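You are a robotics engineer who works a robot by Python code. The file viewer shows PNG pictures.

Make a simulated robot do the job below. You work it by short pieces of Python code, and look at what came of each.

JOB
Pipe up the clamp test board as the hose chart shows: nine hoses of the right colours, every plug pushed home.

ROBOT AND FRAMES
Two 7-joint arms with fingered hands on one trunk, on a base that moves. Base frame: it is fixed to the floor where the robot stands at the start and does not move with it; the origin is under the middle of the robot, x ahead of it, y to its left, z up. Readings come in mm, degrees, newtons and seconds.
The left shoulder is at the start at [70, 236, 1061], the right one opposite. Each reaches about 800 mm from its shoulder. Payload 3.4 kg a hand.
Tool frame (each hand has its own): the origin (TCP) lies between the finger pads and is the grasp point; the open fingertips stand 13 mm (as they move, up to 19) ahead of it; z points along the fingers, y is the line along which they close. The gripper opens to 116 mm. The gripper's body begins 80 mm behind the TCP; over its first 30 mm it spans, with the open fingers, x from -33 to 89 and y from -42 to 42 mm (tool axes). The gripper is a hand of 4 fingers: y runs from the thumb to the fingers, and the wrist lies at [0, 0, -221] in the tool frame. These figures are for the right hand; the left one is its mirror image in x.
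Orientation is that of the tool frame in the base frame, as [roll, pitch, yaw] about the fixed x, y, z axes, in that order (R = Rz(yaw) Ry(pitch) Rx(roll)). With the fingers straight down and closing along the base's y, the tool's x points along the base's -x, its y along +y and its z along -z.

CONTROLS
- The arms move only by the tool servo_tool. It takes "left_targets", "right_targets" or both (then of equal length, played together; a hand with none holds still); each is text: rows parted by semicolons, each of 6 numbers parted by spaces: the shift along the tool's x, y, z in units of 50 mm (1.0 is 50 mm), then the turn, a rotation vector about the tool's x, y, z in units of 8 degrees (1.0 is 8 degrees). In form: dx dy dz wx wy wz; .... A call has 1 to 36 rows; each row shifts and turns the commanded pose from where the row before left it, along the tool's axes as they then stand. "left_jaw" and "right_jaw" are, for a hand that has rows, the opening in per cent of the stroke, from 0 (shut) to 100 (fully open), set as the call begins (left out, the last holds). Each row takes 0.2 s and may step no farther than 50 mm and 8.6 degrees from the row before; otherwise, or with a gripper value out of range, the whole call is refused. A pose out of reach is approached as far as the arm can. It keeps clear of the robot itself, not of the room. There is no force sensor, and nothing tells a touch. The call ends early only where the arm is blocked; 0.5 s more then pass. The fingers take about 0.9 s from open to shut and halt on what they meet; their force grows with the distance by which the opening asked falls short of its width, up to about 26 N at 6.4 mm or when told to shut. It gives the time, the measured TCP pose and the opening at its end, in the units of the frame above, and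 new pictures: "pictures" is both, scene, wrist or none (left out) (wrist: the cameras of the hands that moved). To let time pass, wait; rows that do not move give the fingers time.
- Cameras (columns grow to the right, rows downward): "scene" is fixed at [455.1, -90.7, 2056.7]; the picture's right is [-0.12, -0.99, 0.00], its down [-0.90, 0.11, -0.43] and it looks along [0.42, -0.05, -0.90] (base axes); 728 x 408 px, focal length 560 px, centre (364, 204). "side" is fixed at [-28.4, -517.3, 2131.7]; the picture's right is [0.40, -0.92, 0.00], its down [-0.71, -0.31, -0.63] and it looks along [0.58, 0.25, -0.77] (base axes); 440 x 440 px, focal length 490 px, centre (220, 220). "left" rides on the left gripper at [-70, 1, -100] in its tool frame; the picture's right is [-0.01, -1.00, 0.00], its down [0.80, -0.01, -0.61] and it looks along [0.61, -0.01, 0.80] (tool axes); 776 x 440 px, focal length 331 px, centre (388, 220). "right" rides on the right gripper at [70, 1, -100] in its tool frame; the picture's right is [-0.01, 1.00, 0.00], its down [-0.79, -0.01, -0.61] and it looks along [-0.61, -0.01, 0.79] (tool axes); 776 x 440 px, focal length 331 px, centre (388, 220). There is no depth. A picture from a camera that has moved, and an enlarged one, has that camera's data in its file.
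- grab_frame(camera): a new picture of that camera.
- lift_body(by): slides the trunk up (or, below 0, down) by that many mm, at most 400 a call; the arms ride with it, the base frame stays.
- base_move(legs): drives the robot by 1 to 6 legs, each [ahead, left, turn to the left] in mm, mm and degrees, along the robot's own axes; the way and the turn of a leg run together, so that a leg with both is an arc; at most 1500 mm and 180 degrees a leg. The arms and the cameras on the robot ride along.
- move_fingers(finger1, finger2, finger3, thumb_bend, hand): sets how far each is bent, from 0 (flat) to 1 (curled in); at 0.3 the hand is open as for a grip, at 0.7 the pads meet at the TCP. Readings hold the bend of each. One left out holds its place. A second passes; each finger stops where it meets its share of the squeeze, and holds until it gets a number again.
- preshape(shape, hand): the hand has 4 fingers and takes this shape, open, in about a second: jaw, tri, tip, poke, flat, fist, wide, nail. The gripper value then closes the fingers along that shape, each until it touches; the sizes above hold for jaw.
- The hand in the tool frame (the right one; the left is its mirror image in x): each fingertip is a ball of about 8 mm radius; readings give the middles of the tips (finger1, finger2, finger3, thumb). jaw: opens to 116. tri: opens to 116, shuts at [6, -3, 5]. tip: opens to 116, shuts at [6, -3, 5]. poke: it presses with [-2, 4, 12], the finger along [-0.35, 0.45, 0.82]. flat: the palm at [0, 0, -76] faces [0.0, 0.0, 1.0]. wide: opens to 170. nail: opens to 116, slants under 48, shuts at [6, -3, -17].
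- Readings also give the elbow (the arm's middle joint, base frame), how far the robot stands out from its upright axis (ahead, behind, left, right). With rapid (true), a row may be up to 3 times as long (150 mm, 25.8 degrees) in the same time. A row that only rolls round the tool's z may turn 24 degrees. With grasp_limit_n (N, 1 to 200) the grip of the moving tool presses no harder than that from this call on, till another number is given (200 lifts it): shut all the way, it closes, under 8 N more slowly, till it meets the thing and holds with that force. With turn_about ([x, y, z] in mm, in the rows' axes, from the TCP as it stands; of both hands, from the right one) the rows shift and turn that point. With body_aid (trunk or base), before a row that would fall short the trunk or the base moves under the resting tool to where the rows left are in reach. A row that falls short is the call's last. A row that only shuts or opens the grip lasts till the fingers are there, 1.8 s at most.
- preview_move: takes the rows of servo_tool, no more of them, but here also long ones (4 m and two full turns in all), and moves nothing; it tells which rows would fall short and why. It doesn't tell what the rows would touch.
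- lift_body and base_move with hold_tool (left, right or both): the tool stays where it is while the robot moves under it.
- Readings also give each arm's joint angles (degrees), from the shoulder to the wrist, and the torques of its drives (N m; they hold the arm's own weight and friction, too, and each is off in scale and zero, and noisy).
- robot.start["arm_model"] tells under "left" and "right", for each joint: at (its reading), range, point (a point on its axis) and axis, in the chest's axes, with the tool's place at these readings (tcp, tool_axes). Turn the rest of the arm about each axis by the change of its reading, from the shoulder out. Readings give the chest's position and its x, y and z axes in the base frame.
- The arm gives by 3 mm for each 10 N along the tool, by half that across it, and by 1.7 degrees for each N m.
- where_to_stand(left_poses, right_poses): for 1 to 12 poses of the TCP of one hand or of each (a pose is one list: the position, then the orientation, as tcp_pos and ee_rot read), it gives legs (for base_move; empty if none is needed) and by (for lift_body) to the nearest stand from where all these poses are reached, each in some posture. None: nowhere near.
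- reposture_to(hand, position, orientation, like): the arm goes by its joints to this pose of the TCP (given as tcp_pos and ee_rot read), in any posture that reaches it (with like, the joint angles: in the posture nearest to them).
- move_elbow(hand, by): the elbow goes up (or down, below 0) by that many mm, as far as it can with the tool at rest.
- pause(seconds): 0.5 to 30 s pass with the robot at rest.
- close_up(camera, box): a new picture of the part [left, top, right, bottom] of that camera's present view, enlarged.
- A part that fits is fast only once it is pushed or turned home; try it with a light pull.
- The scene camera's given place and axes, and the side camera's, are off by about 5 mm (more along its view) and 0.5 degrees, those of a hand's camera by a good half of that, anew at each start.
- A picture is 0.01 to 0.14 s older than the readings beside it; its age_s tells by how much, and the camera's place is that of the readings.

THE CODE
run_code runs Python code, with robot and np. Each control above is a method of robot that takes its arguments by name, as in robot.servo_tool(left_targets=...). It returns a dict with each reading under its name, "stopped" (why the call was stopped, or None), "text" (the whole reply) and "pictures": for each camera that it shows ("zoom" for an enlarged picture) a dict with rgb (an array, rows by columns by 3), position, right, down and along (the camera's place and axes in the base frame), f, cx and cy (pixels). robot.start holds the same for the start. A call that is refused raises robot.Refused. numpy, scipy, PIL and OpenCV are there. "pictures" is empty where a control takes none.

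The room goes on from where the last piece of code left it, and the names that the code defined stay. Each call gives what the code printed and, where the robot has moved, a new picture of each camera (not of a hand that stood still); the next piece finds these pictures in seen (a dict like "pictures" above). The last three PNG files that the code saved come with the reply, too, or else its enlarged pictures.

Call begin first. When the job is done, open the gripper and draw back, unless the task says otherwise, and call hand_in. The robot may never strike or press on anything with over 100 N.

Request:
begin()

```text
The code runs in /workdir/runs/start0.
clock: 0.0
left_tcp_pos: [490.9, 171.9, 1201.2]
left_ee_rot: [-180.0, 0.1, 179.9]
left_width: 115.8
left_shape: jaw
left_bend: [0.3, 0.3, 0.3, 0.3]
left_fingertips: [[-18.7, 66.4, 5.1], [18.8, 66.7, 4.5], [19.3, -66.0, 4.5], [-19.0, -65.8, 5.0]]
left_joint angles: [145.1, 12.0, -127.7, 44.1, -38.1, 115.1, -64.5]
left_joint torques: [12.1, -0.29, 2.25, -4.92, -0.01, -0.01, 0.07]
left_elbow: [240.4, 269.3, 1276.1]
right_tcp_pos: [389.8, -270.0, 1139.8]
right_ee_rot: [179.9, 0.0, 180.0]
right_width: 116.0
right_shape: jaw
right_bend: [0.3, 0.3, 0.3, 0.3]
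right_fingertips: [[18.4, 66.1, 4.1], [-19.1, 65.8, 4.8], [-18.9, -65.6, 6.0], [18.6, -66.1, 4.9]]
right_joint angles: [-3.6, 146.6, 26.5, 93.3, -31.7, 98.1, 114.0]
right_joint torques: [4.56, 3.83, 1.86, -4.53, -0.03, 0.07, -0.03]
right_elbow: [109.5, -373.6, 1293.4]
trunk travel left (down, up): [-568.0, 372.0]
robot x, y, heading: [-0.6, 0.2, -0.3]
stands out: [586.0, 263.0, 346.0, 452.0]
chest position: [2.1, 0.5, 1061.5]
chest axes: [[1.0, 0.0, -0.0023], [0.0, 1.0, 0.0005], [0.0023, -0.0005, 1.0]]
at 0 s; pictures: scene, right, left, side
```

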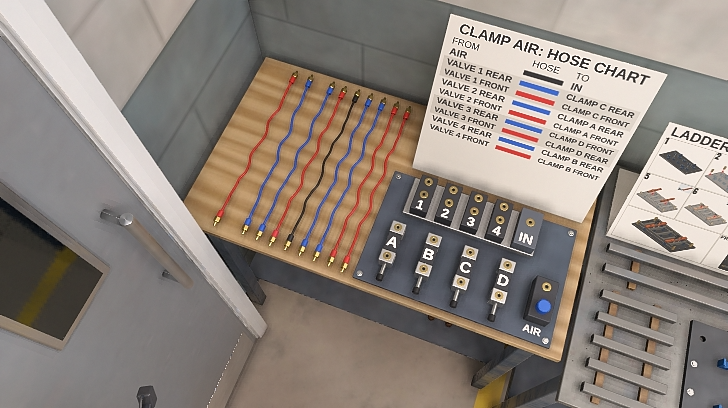

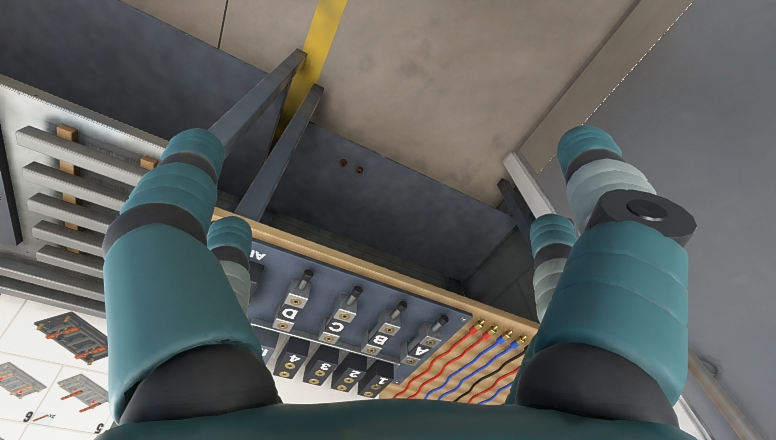

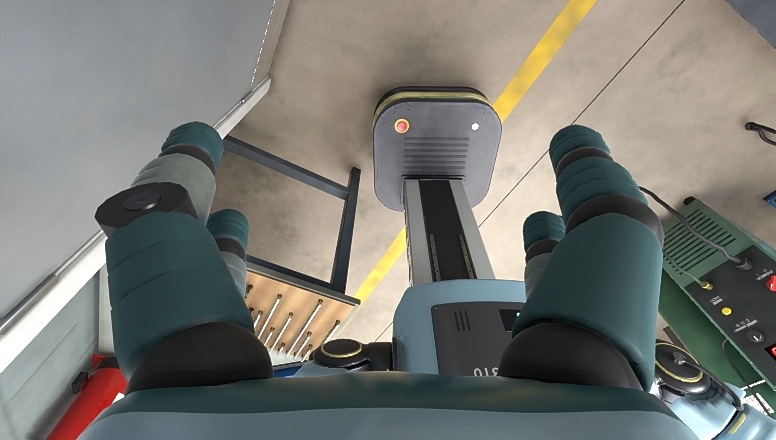

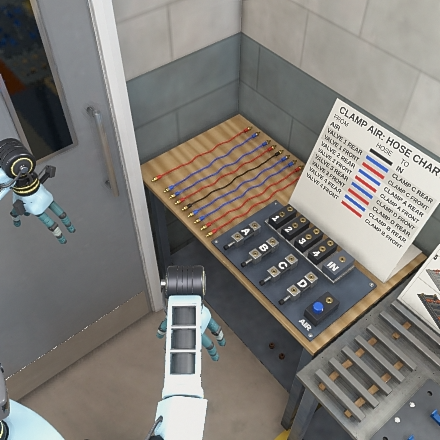

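```python
from PIL import Image
import json
print(robot.start.keys())
print(robot.start['arm_model'])
for k,v in robot.start['pictures'].items():
    print(k,{a:(b if a!='rgb' else b.shape) for a,b in v.items()})
def zoom(cam,box,name):
    r=robot.close_up(camera=cam,box=box)
    p=r['pictures']['zoom']
    Image.fromarray(p['rgb']).save(name+'.png')
    return p
z1=zoom('scene',[410,10,680,210],'z1')
z2=zoom('scene',[350,160,590,360],'z2')
z3=zoom('scene',[190,50,430,290],'z3')
print({a:(b if a!='rgb' else b.shape) for a,b in z3.items()})
```

```text
dict_keys(['stopped', 'text', 'clock', 'left_tcp_pos', 'left_ee_rot', 'left_width', 'left_shape', 'left_bend', 'left_fingertips', 'left_joint angles', 'left_joint torques', 'left_elbow', 'right_tcp_pos', 'right_ee_rot', 'right_width', 'right_shape', 'right_bend', 'right_fingertips', 'right_joint angles', 'right_joint torques', 'right_elbow', 'trunk travel left (down, up)', 'robot x, y, heading', 'stands out', 'chest position', 'chest axes', 'pictures', 'arm_model'])
{'left': {'at': [145.07, 11.98, -127.66, 44.1, -38.07, 115.09, -64.46], 'range': [[-66.0, 170.0], [-23.0, 147.0], [-147.0, 147.0], [2.0, 144.0], [-164.0, 164.0], [-115.0, 115.0], [-172.0, 172.0]], 'point': [[67.6, 169.7, 0.2], [67.6, 236.6, 0.1], [113.4, 253.7, 66.0], [237.3, 271.3, 213.7], [315.4, 253.5, 275.7], [483.6, 173.1, 364.1], [483.9, 173.0, 309.1]], 'axis': [[0.0, -1.0, 0.0005], [-0.8212, 0.0003, 0.5706], [-0.5582, -0.2079, -0.8032], [0.5778, 0.5974, -0.5562], [-0.8153, 0.3897, -0.4283], [0.4308, 0.9025, 0.0012], [-0.0047, 0.0009, 1.0]], 'slides': [False, False, False, False, False, False, False], 'tcp': [484.7, 172.9, 142.7], 'tool_axes': [[-1.0, -0.0004, -0.0047], [-0.0004, 1.0, -0.0009], [0.0047, -0.0009, -1.0]]}, 'right': {'at': [-3.57, 146.56, 26.5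, 93.27, -31.68, 98.08, 114.03], 'range': [[-66.0, 170.0], [-23.0, 147.0], [-147.0, 147.0], [2.0, 144.0], [-164.0, 164.0], [-115.0, 115.0], [-172.0, 172.0]], 'point': [[67.6, -168.7, 0.3], [67.6, -235.6, 0.4], [71.7, -280.7, 68.7], [107.3, -375.5, 233.7], [198.0, -351.5, 271.9], [384.5, -268.3, 301.5], [384.7, -268.3, 246.5]], 'axis': [[0.0, -1.0, 0.0005], [-0.9982, 0.0, 0.06], [0.0501, -0.5507, 0.8332], [-0.4157, 0.7471, 0.5187], [0.9038, 0.4032, 0.1437], [-0.4072, 0.9133, -0.0013], [0.0034, 0.0001, -1.0]], 'slides': [False, False, False, False, False, False, False], 'tcp': [385.3, -268.3, 80.1], 'tool_axes': [[-1.0, -0.0001, -0.0034], [-0.0001, 1.0, 0.0001], [0.0034, 0.0001, -1.0]]}}
scene {'position': array([ 455.1,  -90.7, 2056.7]), 'right': array([-0.1241, -0.9923,  0.    ]), 'down': array([-0.8975,  0.1123, -0.4264]), 'along': array([ 0.4231, -0.0529, -0.9045]), 'f': 560.5, 'cx': 364.0, 'cy': 204.0, 'age_s': 0.06, 'rgb': (408, 728, 3)}
right {'position': array([ 322.3, -268.2, 1239.7]), 'right': array([0.0078, 1.    , 0.0012]), 'down': array([ 0.7953, -0.0069,  0.6062]), 'along': array([ 0.6062, -0.0038, -0.7953]), 'f': 331.4, 'cx': 388.0, 'cy': 220.0, 'age_s': 0.05, 'rgb': (440, 776, 3)}
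left {'position': array([ 561.4,  174.5, 1302.9]), 'right': array([ 9.2e-03, -1.0e+00, -9.0e-04]), 'down': array([-0.7959, -0.0079,  0.6054]), 'along': array([-0.6054, -0.0049, -0.7959]), 'f': 331.4, 'cx': 388.0, 'cy': 220.0, 'age_s': 0.055, 'rgb': (440, 776, 3)}
side {'position': array([ -28.4, -517.3, 2131.7]), 'right': array([ 0.3966, -0.918 ,  0.    ]), 'down': array([-0.7096, -0.3065, -0.6345]), 'along': array([ 0.5824,  0.2516, -0.773 ]), 'f': 490.3, 'cx': 220.0, 'cy': 220.0, 'age_s': 0.071, 'rgb': (440, 440, 3)}
{'position': array([ 455.1,  -90.7, 2056.7]), 'right': array([-0.1241, -0.9923,  0.    ]), 'down': array([-0.8975,  0.1123, -0.4264]), 'along': array([ 0.4231, -0.0529, -0.9045]), 'f': 952.8, 'cx': 455.8, 'cy': 261.8, 'age_s': 0.06, 'rgb': (408, 728, 3)}
at 0 s; pictures: z1.png, z2.png, z3.png
```

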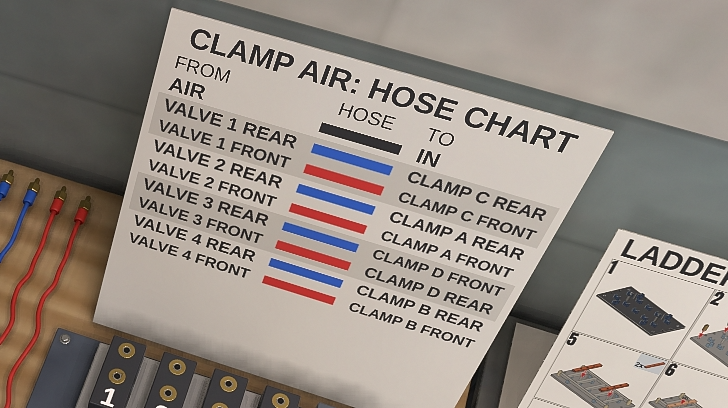

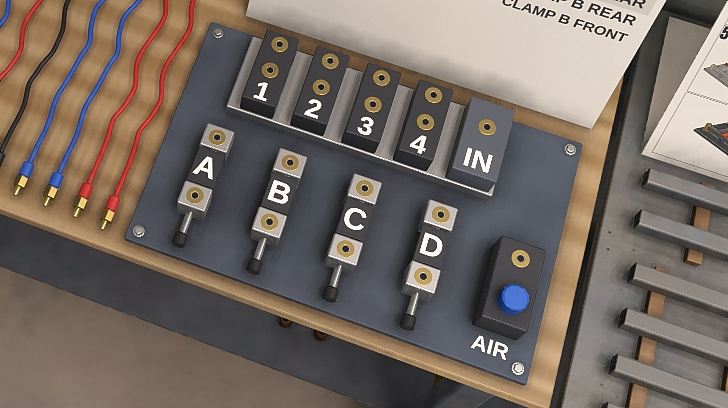

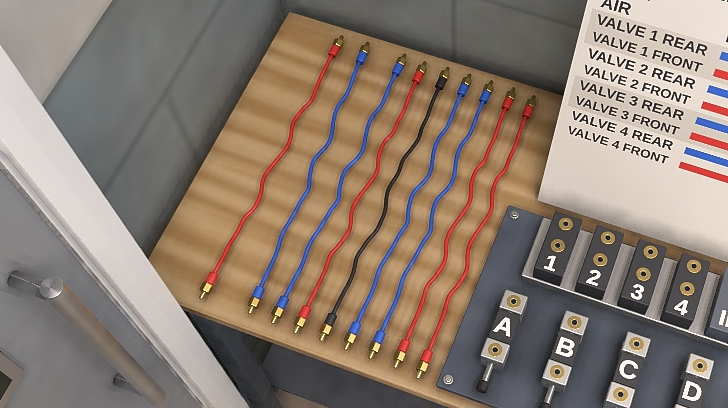

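```python
z1=zoom('scene',[420,40,660,190],'z1')
z2=zoom('scene',[270,215,391,283],'z2')
z3=zoom('scene',[310,70,431,138],'z3')
```

```text
at 0 s; pictures: z1.png, z2.png, z3.png
```

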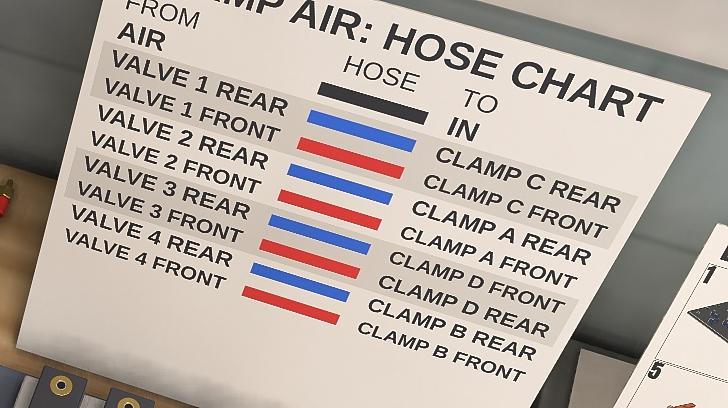

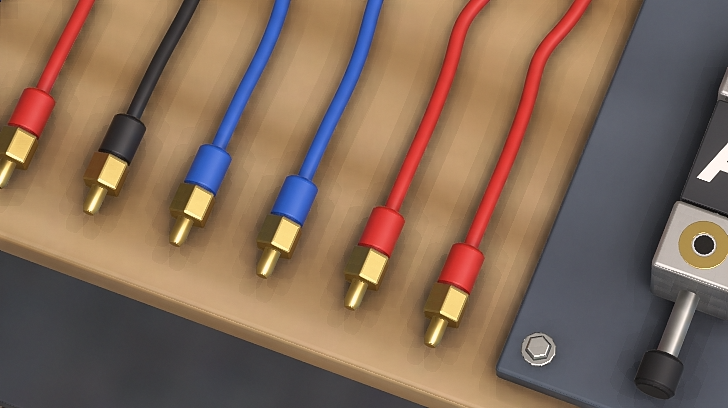

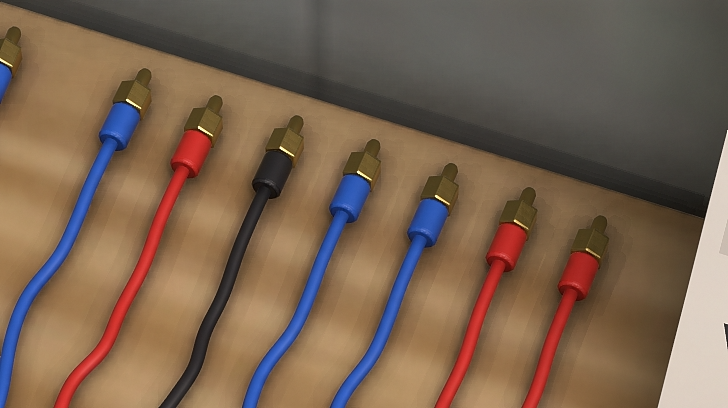

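```python
z4=zoom('side',[220,190,360,330],'z4')
z5=zoom('side',[140,110,310,280],'z5')
z6=zoom('scene',[400,165,560,255],'z6')
```

```text
at 0 s; pictures: z4.png, z5.png, z6.png
```

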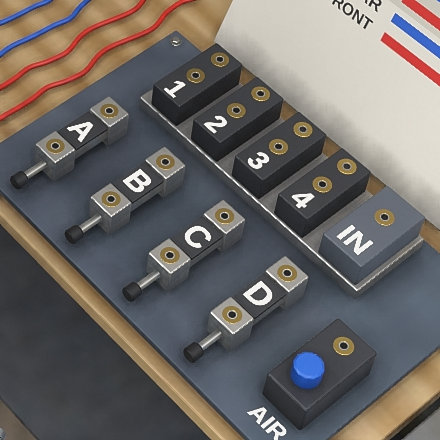

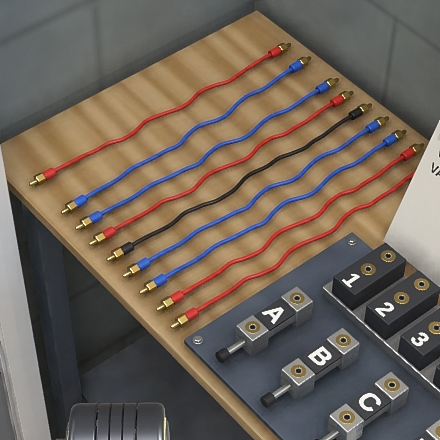

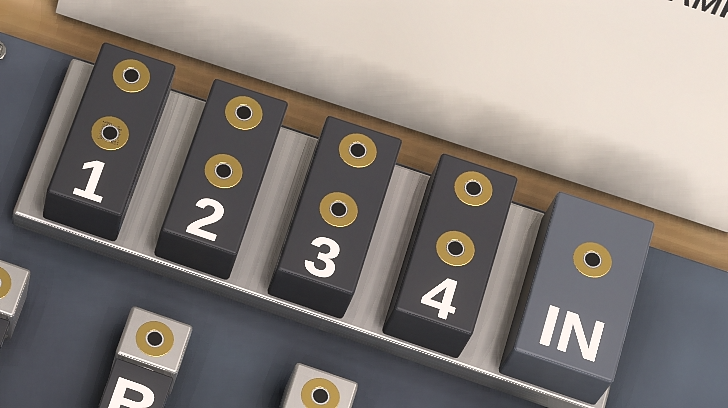

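```python
import cv2
def ray(p,u,v):
    d=np.array(p['along'])+np.array(p['right'])*(u-p['cx'])/p['f']+np.array(p['down'])*(v-p['cy'])/p['f']
    return np.array(p['position'],float),d/np.linalg.norm(d)
def tri(*rays):
    A=np.zeros((3,3));b=np.zeros(3)
    for o,d in rays:
        M=np.eye(3)-np.outer(d,d);A+=M;b+=M@o
    x=np.linalg.solve(A,b)
    return x,[float(np.linalg.norm(np.cross(x-o,d))) for o,d in rays]
def onz(p,u,v,z):
    o,d=ray(p,u,v);return o+d*(z-o[2])/d[2]
def proj(p,X):
    d=np.array(X,float)-p['position'];z=d@p['along']
    return np.array([p['cx']+p['f']*(d@p['right'])/z,p['cy']+p['f']*(d@p['down'])/z])
np.set_printoptions(precision=1,suppress=True,linewidth=150)
zs=robot.close_up(camera='scene',box=[350,160,590,360])['pictures']['zoom']
ps={'1R':((279,45),(220,59)),'1F':((270,71),(196,76)),'2R':((330,61),(261,94)),'2F':((321,87),(236,111)),'3R':((381,78),(303,130)),'3F':((373,105),(278,147)),'4R':((433,95),(347,166)),'4F':((425,122),(323,184)),'IN':((487,127),(385,217)),
'AR':((217,137),(109,111)),'AF':((195,195),(55,146)),'BR':((290,163),(166,162)),'BF':((269,222),(111,199)),'CR':((365,188),(225,216)),'CF':((345,249),(170,255)),'DR':((441,214),(287,273)),'DF':((423,277),(232,315)),'AIR':((520,259),(344,346)),'btn':((514,298),(307,368))}
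P0={}
for k,(a,b) in ps.items():
    x,e=tri(ray(zs,*a),ray(z4,*b));P0[k]=x;print(k,x,np.round(e,1))
z3=robot.close_up(camera='scene',box=[190,50,430,290])['pictures']['zoom']
for k,a,b in [('tablecornerfar',(290,13),(255,10)),('red1tipnear',(203,299),(30,184)),('red1 tip far',(341,36),(290,45)),('red9 tip near',(420,378),(172,327)),('bolt',(449,380),(198,341)),('bolt2',(515,215),(352,243)),('blacknear',(321,341),(108,260)),('blackfar',(447,67),(371,105))]:
    x,e=tri(ray(z3,*a),ray(z5,*b));print(k,x,np.round(e,1))
```

```text
1R [1029.1 -311.8  908.2] [0.5 0.5]
1F [ 998.4 -296.2  906.9] [0.8 0.8]
2R [1002.6 -365.3  906.3] [0.9 0.9]
2F [ 971.7 -348.9  906. ] [1.4 1.4]
3R [ 975.2 -418.1  905.1] [0.8 0.8]
3F [ 942.5 -401.6  907.6] [1. 1.]
4R [ 947.1 -470.8  906.6] [0.5 0.5]
4F [ 916.5 -454.9  906. ] [0.3 0.3]
IN [ 902.1 -520.8  906.3] [0.5 0.5]
AR [ 932.5 -226.5  890.5] [1.7 1.7]
AF [ 868.1 -192.6  890.7] [1.8 1.8]
BR [ 892.9 -301.9  890.3] [0.7 0.7]
BF [ 828.8 -267.4  889.9] [1.1 1.1]
CR [ 853.9 -377.2  890.1] [1.1 1.1]
CF [ 789.7 -342.5  889.3] [0.7 0.7]
DR [ 814.7 -451.9  889.9] [1.2 1.2]
DF [ 749.8 -417.8  888.9] [0.7 0.7]
AIR [ 755.2 -522.2  894.3] [0.2 0.2]
btn [ 710.8 -498.4  910.6] [1.3 1.3]
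tablecornerfar [1474.5   47.1  862.5] [2.9 2.9]
red1tipnear [998.2 189.8 863.2] [3.2 3.2]
red1 tip far [1428.7  -29.3  851.9] [2.2 2.2]
red9 tip near [851.9 -91.3 858.6] [2.6 2.6]
bolt [ 845.5 -129.3  856.6] [2. 2.]
bolt2 [1077.7 -252.4  856.1] [2. 2.]
blacknear [921.9  34.3 854.8] [1.7 1.7]
blackfar [1348.8 -187.7  852.1] [2. 2.]
at 0 s; pictures: 011_zoom.png, 012_zoom.png
```

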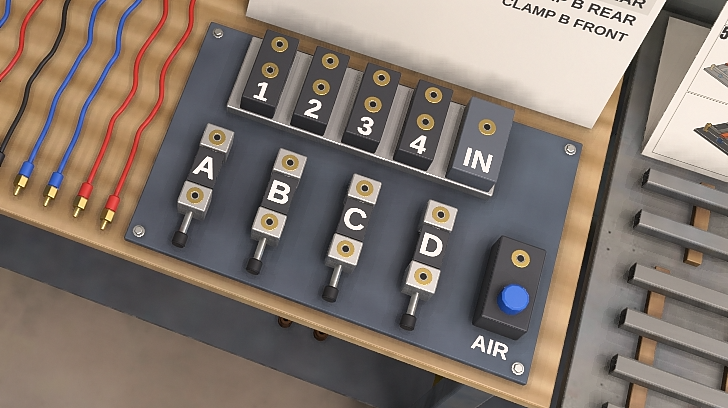

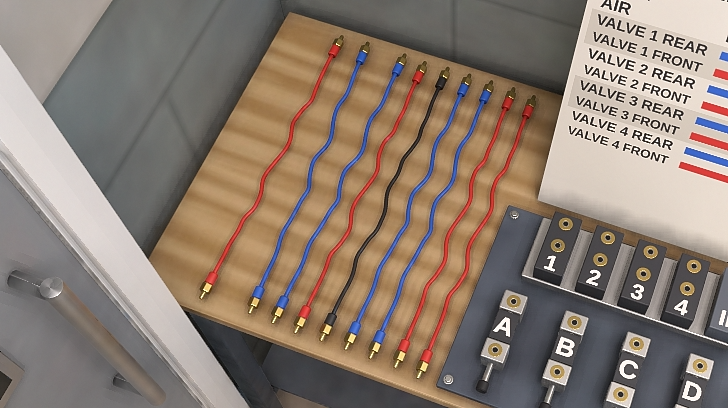

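```python
d1=P0['DR']-P0['AR'];d2=P0['DF']-P0['AF'];d3=P0['4R']-P0['1R']
for d in (d1,d2,d3):print(np.degrees(np.arctan2(d[1],d[0]))+90,np.linalg.norm(d)/3)
TH=np.radians(-27.5)
RT=np.array([[np.cos(TH),-np.sin(TH),0],[np.sin(TH),np.cos(TH),0],[0,0,1]])
def toT(x):return RT.T@np.array(x,float)
def toB(x):return RT@np.array(x,float)
for k in P0:print(k,toT(P0[k]))
S=robot.start['pictures']['scene'];D=robot.start['pictures']['side'];Rr=robot.start['pictures']['right'];Ll=robot.start['pictures']['left']
for k,a,b in [('chartTL',(450,14),(336,96)),('chartBL',(413,168),(292,201)),('chartBR',(584,222),(383,283)),('tableNR',(560,362),(313,356)),('handle top',(126,219),(90,110)),('handle bot',(189,283),(116,196)),('frame foot',(263,336),(158,312))]:
    x,e=tri(ray(S,*a),ray(D,*b));print(k,x,toT(x),np.round(e,1))
print('door bottom',toT(onz(S,255,335,0)),toT(onz(S,212,406,0)),toT(onz(D,150,315,0)),toT(onz(D,25,400,0)))
print('leg',toT(onz(S,476,386,0)),toT(onz(S,259,304,0)),toT(onz(Rr,317,88,0)),toT(onz(Rr,300,53,0)))
print('left pic', [toT(onz(Ll,*q,0)) for q in [(268,80),(290,0),(355,170),(225,140)]])
print('chart TR',toT(onz(S,667,75,1150)))
a=zoom('side',[0,0,220,220],'a');b=zoom('side',[100,220,320,440],'b');c=zoom('scene',[0,130,490,408],'c')
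```

```text
-27.593950190288936 84.79740801360164
-27.715933272769618 84.79579367978961
-27.284935336325006 59.65719677893318
1R [1056.8  198.6  908.2]
1F [1022.4  198.3  906.9]
2R [1058.   138.9  906.3]
2F [1023.   139.2  906. ]
3R [1058.1   79.4  905.1]
3F [1021.5   79.   907.6]
4R [1057.5   19.7  906.6]
4F [1023.    19.7  906. ]
IN [1040.6  -45.4  906.3]
AR [931.7 229.7 890.5]
AF [858.9 230.  890.7]
BR [931.4 144.5 890.3]
BF [858.7 145.5 889.9]
CR [931.6  59.8 890.1]
CF [858.6  60.8 889.3]
DR [931.3 -24.7 889.9]
DF [858.  -24.4 888.9]
AIR [ 911.  -114.5  894.3]
btn [ 860.7 -113.9  910.6]
chartTL [1219.8 -353.5 1237.3] [1245.2  249.6 1237.3] [0.8 0.8]
chartBL [1101.3 -295.3  859.8] [1113.2  246.6  859.8] [5.8 5.8]
chartBR [ 901.3 -658.1  862.2] [1103.3 -167.5  862.2] [4.1 4.1]
tableNR [ 605.  -529.2  831.2] [ 781.  -190.1  831.2] [2.3 2.3]
handle top [ 824.9  225.8 1293.1] [ 627.5  581.2 1293.1] [9.6 9.6]
handle bot [848.6 235.4 915.6] [644.  600.7 915.6] [4.8 4.8]
frame foot [935.1 226.4 -15.6] [724.9 632.6 -15.6] [4. 4.]
door bottom [719.7 656.4   0. ] [445.  691.8   0. ] [678.  636.9   0. ] [ 28.9 636.4   0. ]
leg [ 828.  -148.6    0. ] [829.9 691.6   0. ] [ 833.7 -158.5    0. ] [ 751.  -248.9    0. ]
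left pic [array([-88.5, 654.4,   0. ]), array([191.7, 659.7,   0. ]), array([-281. ,  209.2,    0. ]), array([-407.7,  747.1,    0. ])]
chart TR [1326.1 -191.8 1150. ]
at 0 s; pictures: a.png, b.png, c.png
```

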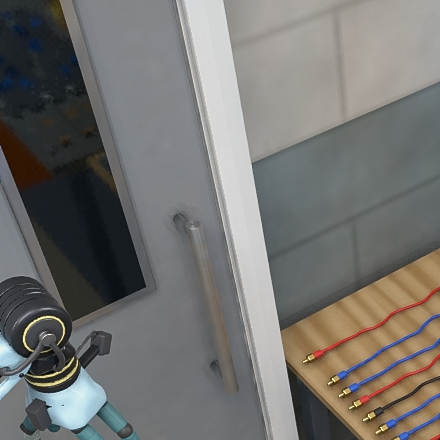

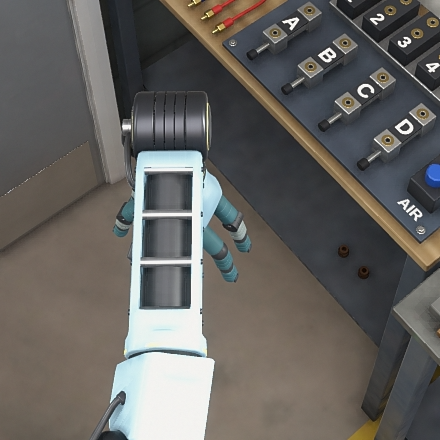

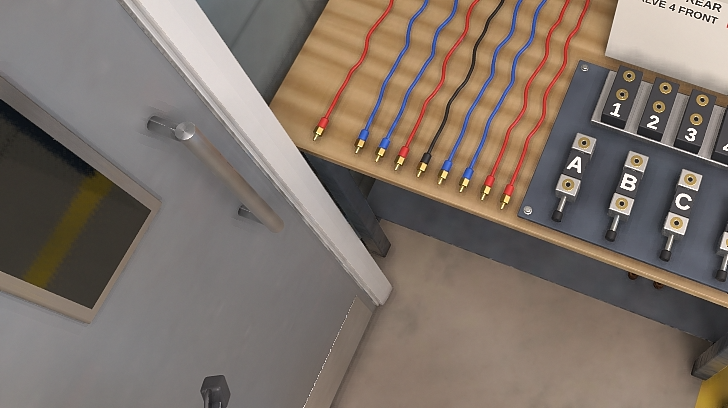

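```python
import time
from scipy.spatial.transform import Rotation as Ro
for sh in ['tip','tri','nail']:
    r=robot.preshape(shape=sh,hand='right')
    print(sh,'open',r['right_width'],r['right_bend'],r['right_fingertips'])
    for j in (30,14,0):
        r=robot.servo_tool(right_targets='0 0 0 0 0 0',right_jaw=j,pictures='wrist' if j==14 else 'none')
        print('  ',j,r['right_width'],r['right_bend'],r['right_fingertips'])
        if j==14:
            z=robot.close_up(camera='side',box=[150,270,270,390])['pictures']['zoom']
            im=np.hstack([r['pictures']['right']['rgb'],z['rgb']]);Image.fromarray(im).save(sh+'.png')
print(r['text'])
```

```text
tip open 116.0 [0.3, 0.3, 0.3, 0.3] [[18.4, 66.1, 4.1], [-19.1, 65.8, 4.8], [-18.9, -65.6, 6.0], [18.6, -66.1, 4.9]]
   30 33.2 [0.58, 0.58, 0.58, 0.58] [[19.4, 25.4, 4.7], [-19.3, 24.6, 5.0], [-19.0, -25.1, 5.4], [18.3, -24.7, 4.8]]
   14 14.3 [0.66, 0.66, 0.66, 0.65] [[19.1, 12.8, 4.3], [-18.9, 14.3, 3.8], [-18.5, -13.9, 4.2], [19.3, -15.6, 5.1]]
   0 0.0 [0.71, 0.72, 0.72, 0.72] [[19.2, 5.0, 4.6], [-18.1, 5.4, 3.9], [-19.1, -5.2, 3.0], [19.2, -4.3, 3.1]]
tri open 115.4 [0.33, 0.33, 0.33, 0.3] [[19.2, 60.2, 7.4], [-18.9, 61.0, 6.3], [-19.3, -61.9, 6.5], [19.1, -59.9, 6.7]]
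   30 33.8 [0.58, 0.58, 0.58, 0.58] [[19.3, 25.4, 5.4], [-18.8, 25.2, 5.1], [-18.7, -24.4, 4.5], [19.1, -24.6, 5.5]]
   14 16.4 [0.65, 0.65, 0.65, 0.64] [[19.0, 16.5, 5.5], [-19.1, 15.1, 4.2], [-18.8, -14.2, 4.5], [19.3, -15.8, 4.8]]
   0 0.1 [0.71, 0.72, 0.72, 0.72] [[18.9, 4.9, 4.1], [-19.2, 5.4, 4.1], [-18.0, -5.0, 3.9], [18.6, -3.9, 3.0]]
nail open 114.9 [0.34, 0.33, 0.33, 0.31] [[19.5, 58.3, 6.7], [-19.3, 61.2, 6.0], [-19.1, -60.8, 5.0], [19.2, -61.9, 5.6]]
   30 33.5 [0.62, 0.62, 0.62, 0.48] [[18.1, 23.6, -16.4], [-18.9, 23.7, -17.5], [-18.5, -24.7, -16.6], [19.7, -23.9, -16.9]]
   14 16.4 [0.71, 0.71, 0.71, 0.48] [[18.7, 16.2, -17.5], [-19.0, 16.4, -18.3], [-19.1, -16.3, -17.7], [18.7, -16.0, -17.7]]
   0 0.0 [0.78, 0.77, 0.77, 0.55] [[18.8, 3.9, -18.5], [-19.3, 5.3, -19.0], [-19.3, -4.6, -18.8], [18.7, -5.5, -19.1]]
clock: 17.3
left_tcp_pos: [491.1, 172.0, 1201.5]
left_ee_rot: [-180.0, 0.0, 179.9]
left_width: 115.8
left_shape: jaw
left_bend: [0.3, 0.3, 0.3, 0.3]
left_fingertips: [[-18.7, 66.4, 5.1], [18.8, 66.7, 4.5], [19.3, -66.0, 4.5], [-19.0, -65.8, 5.0]]
left_joint angles: [145.0, 11.8, -127.6, 43.7, -38.1, 115.3, -64.6]
left_joint torques: [12.32, -0.1, 2.33, -5.15, 0.02, 0.03, 0.09]
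left_elbow: [240.1, 269.3, 1275.4]
right_tcp_pos: [389.7, -268.4, 1140.0]
right_ee_rot: [179.9, 0.0, 180.0]
right_width: 0.0
right_shape: nail
right_bend: [0.78, 0.77, 0.77, 0.55]
right_fingertips: [[18.8, 3.9, -18.5], [-19.3, 5.3, -19.0], [-19.3, -4.6, -18.8], [18.7, -5.5, -19.1]]
right_joint angles: [-3.4, 146.6, 26.5, 93.4, -31.5, 98.1, 114.2]
right_joint torques: [4.42, 3.64, 1.78, -4.49, -0.04, 0.08, -0.03]
right_elbow: [113.1, -375.4, 1298.8]
right joints allow a turn about the tool's z of: [50.0, -300.0]
trunk travel left (down, up): [-568.0, 372.0]
robot x, y, heading: [-0.6, 0.2, -0.3]
stands out: [586.0, 263.0, 345.0, 452.0]
chest position: [2.1, 0.5, 1061.5]
chest axes: [[1.0, 0.0, -0.0023], [0.0, 1.0, 0.0005], [0.0023, -0.0005, 1.0]]
at 17 s; pictures: scene, right, side, tip.png, tri.png, nail.png
```

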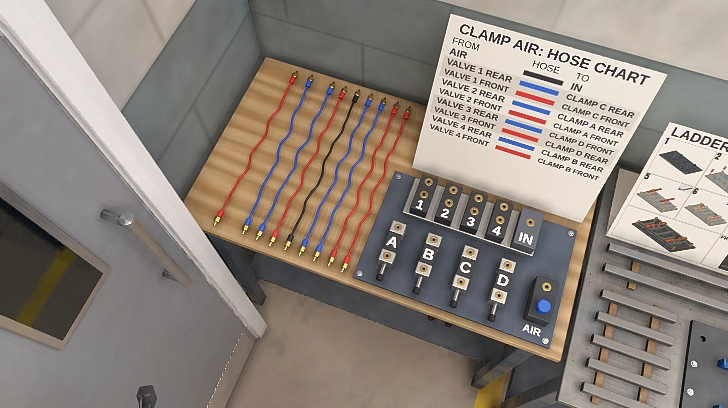

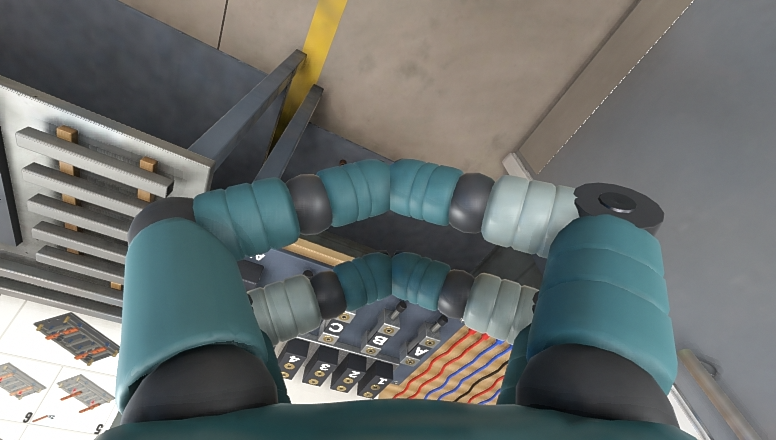

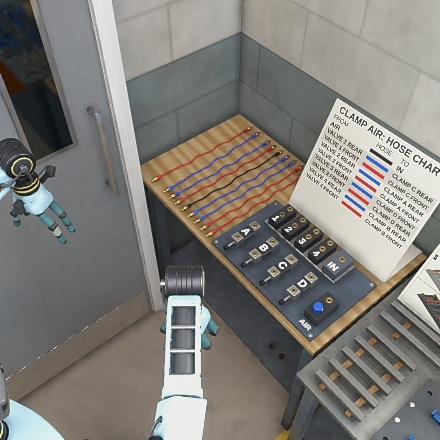

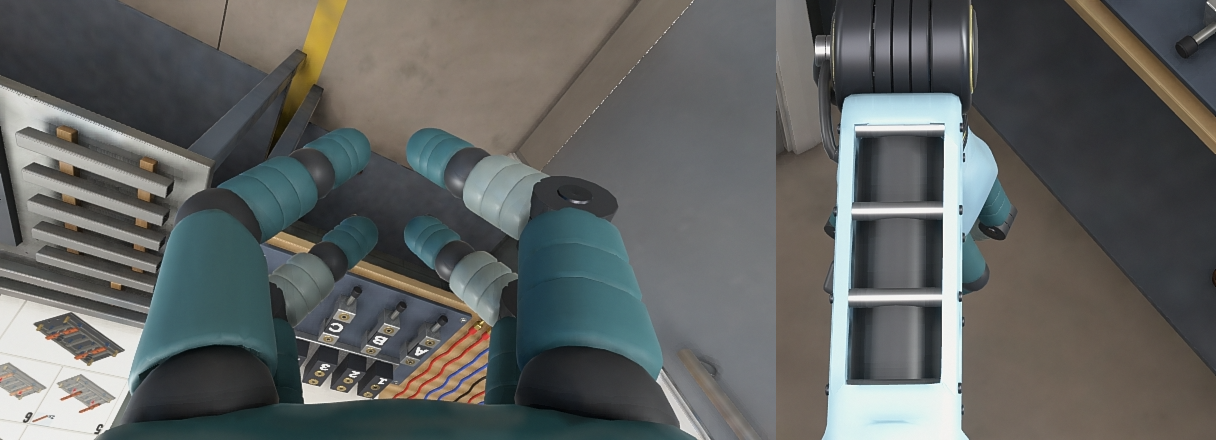

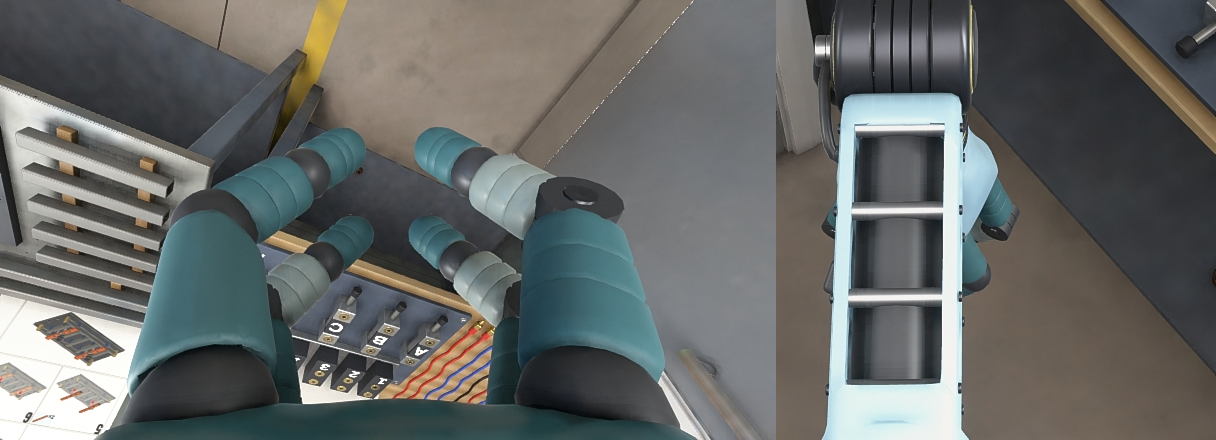

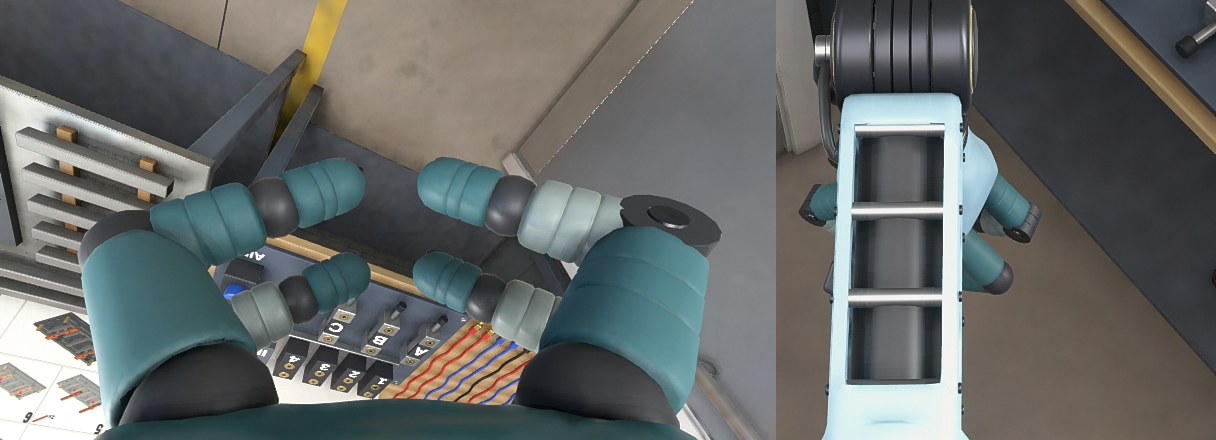

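```python
r=robot.preshape(shape='jaw',hand='right')
for b in (0.0,0.15,0.45,0.6):
    r=robot.move_fingers(hand='right',finger1=b,thumb_bend=b,finger2=0.6,finger3=0.6)
    print(b,r['right_bend'],r['right_fingertips'])
r=robot.move_fingers(hand='right',finger1=1.0,thumb_bend=0.3);print(r['right_bend'],r['right_fingertips'])
r=robot.move_fingers(hand='right',finger1=1.0,thumb_bend=1.0);print(r['right_bend'],r['right_fingertips'])
Image.fromarray(robot.grab_frame(camera='right')['pictures']['right']['rgb']).save('a.png')
r=robot.preshape(shape='jaw',hand='right')
r=robot.base_move(legs=[[160,0,0],[0,0,-27.2],[240,15,0]])
print(r['text'])
x=r['robot x, y, heading'];print(toT([x[0],x[1],0]))
```

```text
0.0 [0.0, 0.54, 0.54, 0.0] [[19.9, 91.4, -10.9], [-18.2, 30.2, 8.3], [-18.9, -29.7, 7.7], [18.9, -92.3, -11.4]]
0.15 [0.15, 0.6, 0.6, 0.1] [[18.8, 80.0, -1.6], [-18.7, 22.5, 4.5], [-18.7, -22.0, 4.9], [18.7, -80.3, -1.9]]
0.45 [0.37, 0.6, 0.6, 0.45] [[19.0, 55.4, 5.6], [-18.7, 22.5, 4.5], [-18.7, -22.0, 4.9], [18.8, -43.1, 5.1]]
0.6 [0.59, 0.6, 0.6, 0.6] [[19.2, 23.1, 4.6], [-18.7, 22.5, 4.5], [-18.7, -22.0, 4.9], [19.2, -23.0, 5.8]]
[0.88, 0.6, 0.6, 0.28] [[18.2, -19.6, -19.0], [-18.7, 22.5, 4.5], [-18.7, -22.0, 4.9], [19.4, -65.6, 5.3]]
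[0.98, 0.6, 0.6, 0.94] [[19.3, -15.8, -42.0], [-18.7, 22.5, 4.5], [-18.7, -22.0, 4.9], [18.6, 9.2, -10.6]]
clock: 31.1
left_tcp_pos: [898.6, -171.2, 1200.3]
left_ee_rot: [-180.0, -0.2, 152.8]
left_width: 115.8
left_shape: jaw
left_bend: [0.3, 0.3, 0.3, 0.3]
left_fingertips: [[-18.7, 66.4, 5.1], [18.8, 66.7, 4.5], [19.3, -66.0, 4.5], [-19.0, -65.8, 5.0]]
left_joint angles: [145.4, 12.2, -127.6, 44.6, -38.0, 115.1, -64.2]
left_joint torques: [13.14, 0.01, 2.4, -5.07, 0.06, 0.01, 0.11]
left_elbow: [717.8, 31.9, 1276.9]
right_tcp_pos: [606.6, -515.4, 1137.8]
right_ee_rot: [179.8, -0.3, 152.7]
right_width: 115.5
right_shape: jaw
right_bend: [0.29, 0.3, 0.3, 0.29]
right_fingertips: [[19.1, 66.3, 4.5], [-19.1, 66.4, 4.9], [-18.7, -65.9, 5.7], [18.0, -65.9, 5.1]]
right_joint angles: [-2.9, 146.4, 26.5, 93.8, -31.5, 98.3, 114.3]
right_joint torques: [5.18, 3.11, 1.9, -4.29, -0.02, 0.21, -0.01]
right_elbow: [303.3, -479.3, 1294.0]
trunk travel left (down, up): [-568.0, 372.0]
robot x, y, heading: [377.8, -98.4, -27.4]
stands out: [589.0, 263.0, 348.0, 452.0]
chest position: [387.6, -100.6, 1061.0]
chest axes: [[0.8888, -0.4583, -0.0064], [0.4583, 0.8888, -0.0001], [0.0057, -0.0029, 1.0]]
[380.5  87.2   0. ]
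at 31 s; pictures: scene, right, left, side, a.png
```

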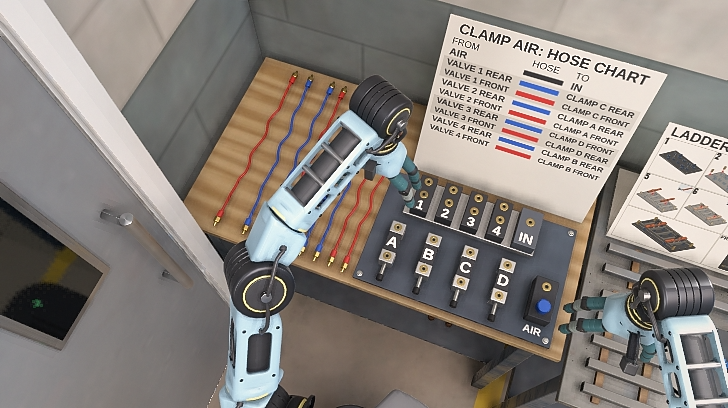

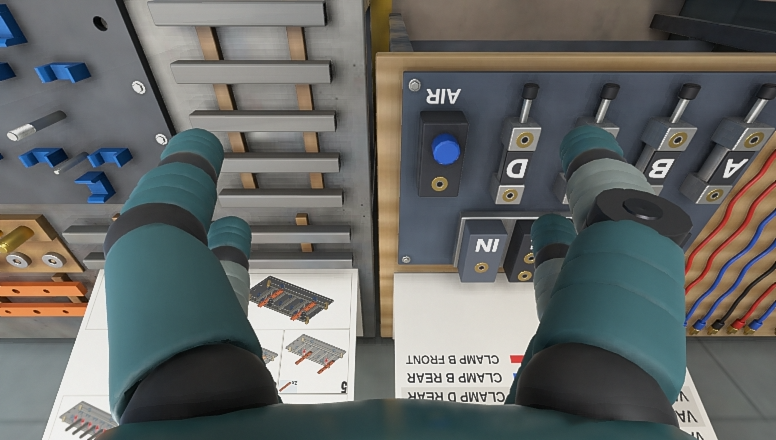

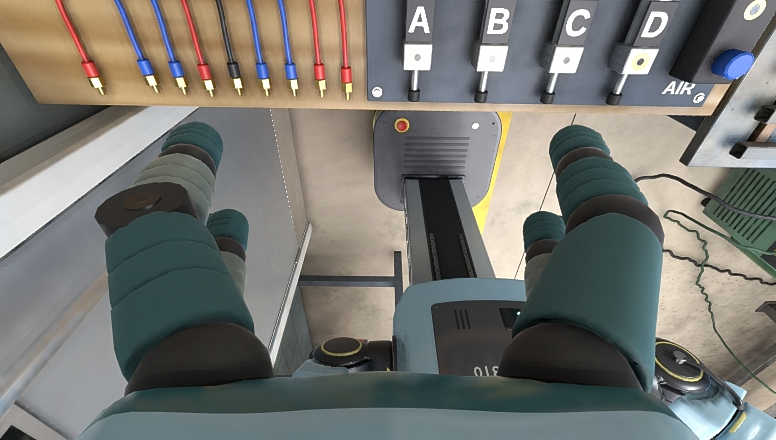

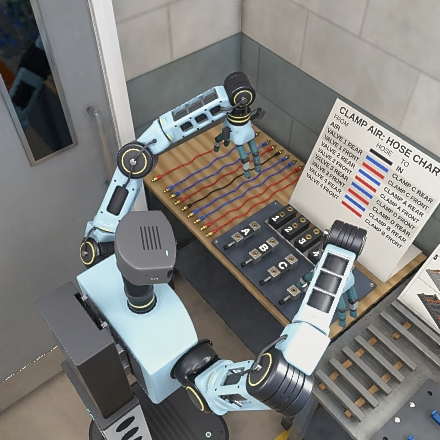

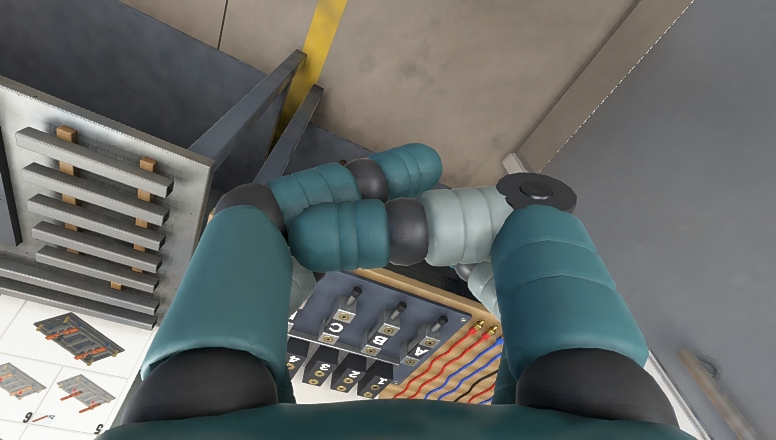

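```python
lib = r'''
import numpy as np, cv2
from PIL import Image, ImageDraw
from scipy.spatial.transform import Rotation as Ro
from scipy.optimize import least_squares
ST={}
def upd(r):
    for k,v in r.items():
        if k not in('pictures','text'): ST[k]=v
    if r.get('stopped'): print('STOPPED:',r['stopped'])
    return r
def pose(h):
    return toT(ST[h+'_tcp_pos']), RT.T@Ro.from_euler('xyz',ST[h+'_ee_rot'],degrees=True).as_matrix()
def unit(v):
    v=np.array(v,float);return v/np.linalg.norm(v)
def rot(axis,deg): return Ro.from_rotvec(unit(axis)*np.radians(deg)).as_matrix()
def eul(R): return [float(x) for x in Ro.from_matrix(RT@R).as_euler('xyz',degrees=True)]
def camT(p):
    q=dict(p)
    for k in('position','right','down','along'): q[k]=toT(p[k])
    return q
def grab(c): return camT(robot.grab_frame(camera=c)['pictures'][c])
def zoomT(c,box): return camT(robot.close_up(camera=c,box=[int(round(b)) for b in box])['pictures']['zoom'])
def save(p,name): Image.fromarray(p['rgb'] if isinstance(p,dict) else p).save(name+'.png')
def mkrows(p0,R0,way,step=25,astep=6,about=None):
    # way: list of (p,R); about: tool-frame point that moves on straight lines
    rows=[];c=np.zeros(3) if about is None else np.array(about,float)
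    p,R=p0,R0
    for p1,R1 in way:
        p1=np.array(p1,float)
        rv=Ro.from_matrix(R.T@R1).as_rotvec()
        a0=p+R@c;a1=p1+R1@c
        n=max(1,int(np.ceil(max((np.linalg.norm(a1-a0)+np.linalg.norm(rv)*np.linalg.norm(c))/step,np.degrees(np.linalg.norm(rv))/astep))))
        pp,Rp=p,R
        for i in range(1,n+1):
            Ri=R@Ro.from_rotvec(rv*i/n).as_matrix();pi=a0+(a1-a0)*i/n-Ri@c
            rows.append(np.r_[Rp.T@(pi-pp)/50,np.degrees(Ro.from_matrix(Rp.T@Ri).as_rotvec())/8])
            pp,Rp=pi,Ri
        p,R=p1,R1
    return rows
def rtxt(rows): return '; '.join(' '.join('%.5f'%x for x in r) for r in rows)
def go(h,way,step=25,astep=6,about=None,**kw):
    p0,R0=pose(h);rows=mkrows(p0,R0,way,step,astep,about)
    for i in range(0,len(rows),36):
        r=upd(robot.servo_tool(**{h+'_targets':rtxt(rows[i:i+36])},**kw))
        if r['stopped']: break
    p,R=pose(h);e=p-np.array(way[-1][0]);ea=np.degrees(Ro.from_matrix(R@way[-1][1].T).magnitude())
    if np.linalg.norm(e)>3 or ea>1.5: print('  err',h,e,round(ea,1))
    return r
def prev(h,way):
    p0,R0=pose(h);rows=mkrows(p0,R0,way,150,25)
    return robot.preview_move(**{h+'_targets':rtxt(rows)})['text']
def rel(h,d,step=25,**kw):
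    p,R=pose(h);n=max(1,int(np.ceil(np.linalg.norm(d)/step)))
    return upd(robot.servo_tool(**{h+'_targets':rtxt([np.r_[R.T@np.array(d,float)/n/50,0,0,0]]*n)},**kw))
AM=robot.start['arm_model']
def fkc(h,q):
    m=AM[h];R=np.eye(3);t=np.zeros(3);pts=[]
    for i in range(7):
        a=np.array(m['axis'][i]);c=np.array(m['point'][i]);pts.append(R@c+t)
        Ri=Ro.from_rotvec(a/np.linalg.norm(a)*np.radians(q[i]-m['at'][i])).as_matrix()
        t=R@(c-Ri@c)+t;R=R@Ri
    return R@np.array(m['tcp'])+t,R@np.array(m['tool_axes']).T,pts
def chest():
    return toT(ST['chest position']),RT.T@np.array(ST['chest axes']).T
def fk(h,q,ch=None):
    c,C=ch or chest();p,R,pts=fkc(h,q);return c+C@p,C@R,[c+C@x for x in pts]
def ik(h,p,R,q0,ch=None,w=0.0):
    rg=np.array(AM[h]['range']);q0=np.clip(q0,rg[:,0]+1,rg[:,1]-1);ch=ch or chest()
    mid=rg.mean(1);hw=(rg[:,1]-rg[:,0])/2
    def f(q):
        pp,RR,_=fk(h,q,ch)
        return np.r_[pp-p,200*Ro.from_matrix(RR@R.T).as_rotvec(),0.003*(q-q0),w*((q-mid)/hw)**5]
    s=least_squares(f,q0,bounds=(rg[:,0],rg[:,1]),max_nfev=60)
    return s.x,np.linalg.norm(s.fun[:6])
def iks(h,p,R,ch=None,n=12,w=1.0):
    rg=np.array(AM[h]['range']);rs=np.random.RandomState(0);out=[]
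    for i in range(n):
        q,e=ik(h,p,R,rs.uniform(rg[:,0],rg[:,1]),ch,w)
        if e<2 and not any(np.abs(q-o[1]).max()<12 for o in out):
            out.append((float(np.minimum(q-rg[:,0],rg[:,1]-q).min()),q,fk(h,q,ch)[2][3]))
    return sorted(out,key=lambda o:-o[0])
def st(h):
    p,R=pose(h);print(h,'p',p,'z',np.round(R[:,2],2).tolist(),'x',np.round(R[:,0],2).tolist(),'q',np.round(ST[h+'_joint angles']).astype(int).tolist(),'elb',toT(ST[h+'_elbow']),'w',ST[h+'_width'])
SG={'right':1,'left':-1}   # camera side in tool x
def Rzc(h,z,camdir):
    z=unit(z);c=np.array(camdir,float);c=unit(c-z*(c@z));x=c*SG[h];return np.c_[x,np.cross(z,x),z]
def hd(deg): return np.array([np.cos(np.radians(deg)),np.sin(np.radians(deg)),0])
UP=np.array([0,0,1.0])
def Rpick(h,head,phi):   # plug points along heading 'head'; phi = angle tool z to plug axis
    a=hd(head);f=np.radians(phi);return Rzc(h,np.cos(f)*a-np.sin(f)*UP,np.sin(f)*a+np.cos(f)*UP)
def Rins(h,head,phi):    # plug points down; fingers point toward heading 'head'
    a=hd(head);f=np.radians(phi);return Rzc(h,-np.cos(f)*UP+np.sin(f)*a,-np.sin(f)*UP-np.cos(f)*a)
def GP(h): return np.array([-19.0*SG[h],0,5.0])
'''
open('lib.py','w').write(lib);exec(lib)
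upd(r)
for h in('left','right'):
    st(h);p,R,pts=fk(h,ST[h+'_joint angles']);print(p,np.round(R-pose(h)[1],2).max(),pts[3])
PT={k:toT(v) for k,v in P0.items()}
t=time.time()
for cz in (1100,1250):
  ch=(np.array([500,90,cz]),np.eye(3))
  for nm,h,g,R in [('far9','left',[1245,310,855],Rpick('left',0,30)),('far1','left',[1245,627,855],Rpick('left',0,30)),('near9','left',[835,310,855],Rpick('left',180,30)),('near9','right',[835,310,855],Rpick('right',180,30)),('ins1R','left',[1058,198,931],Rins('left',0,30)),('ins4R','left',[1058,20,931],Rins('left',0,30)),('insAF','left',[858,230,915],Rins('left',0,30)),('insAIR','left',[911,-114,915],Rins('left',0,30))]:
    o=iks(h,np.array(g)-R@GP(h),R,ch,n=6);print(cz,nm,h,[(round(a),np.round(b).astype(int).tolist(),np.round(c).astype(int).tolist()) for a,b,c in o[:2]])
print(time.time()-t)
```

```text
left p [ 876.1  263.1 1200.3] z [-0.0, -0.0, -1.0] x [-1.0, -0.01, 0.0] q [145, 12, -128, 45, -38, 115, -64] elb [ 622.   359.7 1276.9] w 115.8
[ 873.4  264.6 1201.5] 0.0 [ 626.5  363.  1274. ]
right p [ 776.  -177.1 1137.8] z [-0.01, 0.0, -1.0] x [-1.0, -0.0, 0.01] q [-3, 146, 26, 94, -32, 98, 114] elb [ 490.3 -285.1 1294. ] w 115.5
[ 773.5 -176.3 1139.9] 0.0 [ 497.8 -286.  1294.1]
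1100 far9 left [(39, [55, 29, -52, 70, 18, -46, 133], [782, 439, 970]), (8, [104, 25, -138, 71, 31, -27, -164], [822, 423, 1140])]
1100 far1 left []
1100 near9 left []
1100 near9 right []
1100 ins1R left [(17, [74, 36, -69, 109, -127, 93, 155], [799, 464, 1043]), (16, [64, 31, -58, 109, 46, -99, -30], [795, 449, 1006])]
1100 ins4R left [(26, [90, 3, -87, 82, 60, -87, -11], [842, 312, 1103]), (9, [79, 1, -75, 82, -133, 95, 163], [838, 305, 1055])]
1100 insAF left []
1100 insAIR left []
1250 far9 left [(35, [43, 12, -36, 43, -1, -23, 129], [771, 367, 1070]), (20, [74, 17, -126, 43, 6, -21, -152], [822, 384, 1162])]
1250 far1 left []
1250 near9 left [(0, [85, -23, 143, 61, 37, 97, 73], [824, 237, 1205])]
1250 near9 right []
1250 ins1R left [(29, [39, 28, -54, 103, 24, -86, -37], [741, 433, 1065]), (16, [51, 33, -69, 103, -148, 81, 153], [764, 455, 1107])]
1250 ins4R left [(24, [61, 1, -80, 75, 31, -82, -16], [811, 301, 1124]), (8, [62, 1, -80, 75, -148, 82, 164], [812, 302, 1126])]
1250 insAF left [(1, [8, 46, -54, 143, 5, -93, -24], [614, 507, 1048]), (1, [86, 46, -126, 143, -154, 79, -158], [773, 507, 1220])]
1250 insAIR left []
12.94348669052124
at 31 s; pictures: none, as the robot has not moved
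```

```python
upd(robot.lift_body(by=170))
upd(robot.preshape(shape='wide',hand='left'))
def repo(h,p,R,like=None):
    kw={} if like is None else {'like':[float(x) for x in like]}
    r=upd(robot.reposture_to(hand=h,position=[float(x) for x in toB(p)],orientation=eul(R),**kw));st(h);return r
R=Rpick('left',0,52);p=np.array([960,230,1150.])
o=iks('left',p,R);print(o)
```

```text
[(38.166954610604705, array([ 109.1,   42.1,  -95.6,  105.8, -108.8,   76.5,  -23.5]), array([ 663.1,  488. , 1300. ])), (31.331158573708663, array([  97.8,   41.9,  -82.4,  105.8, -114.9,   83.7,  -26.4]), array([ 672.2,  487.5, 1263.8])), (21.078929860100658, array([ 89.4,  40.5, -72.6, 105.8,  60.2, -88.9, 150.9]), array([ 678.2,  482.8, 1236.2])), (18.49351430976168, array([ 77.8,  36.3, -58.7, 105.8,  52.1, -96.5, 145.8]), array([ 685. ,  468.4, 1194.7])), (1.4210854715202004e-14, array([  45.9,  -15.1,   -7.2,  105.8,  -15.2, -115. ,   92.7]), array([ 661.8,  251.1, 1067. ]))]
at 35 s; pictures: scene, right, left, side
```

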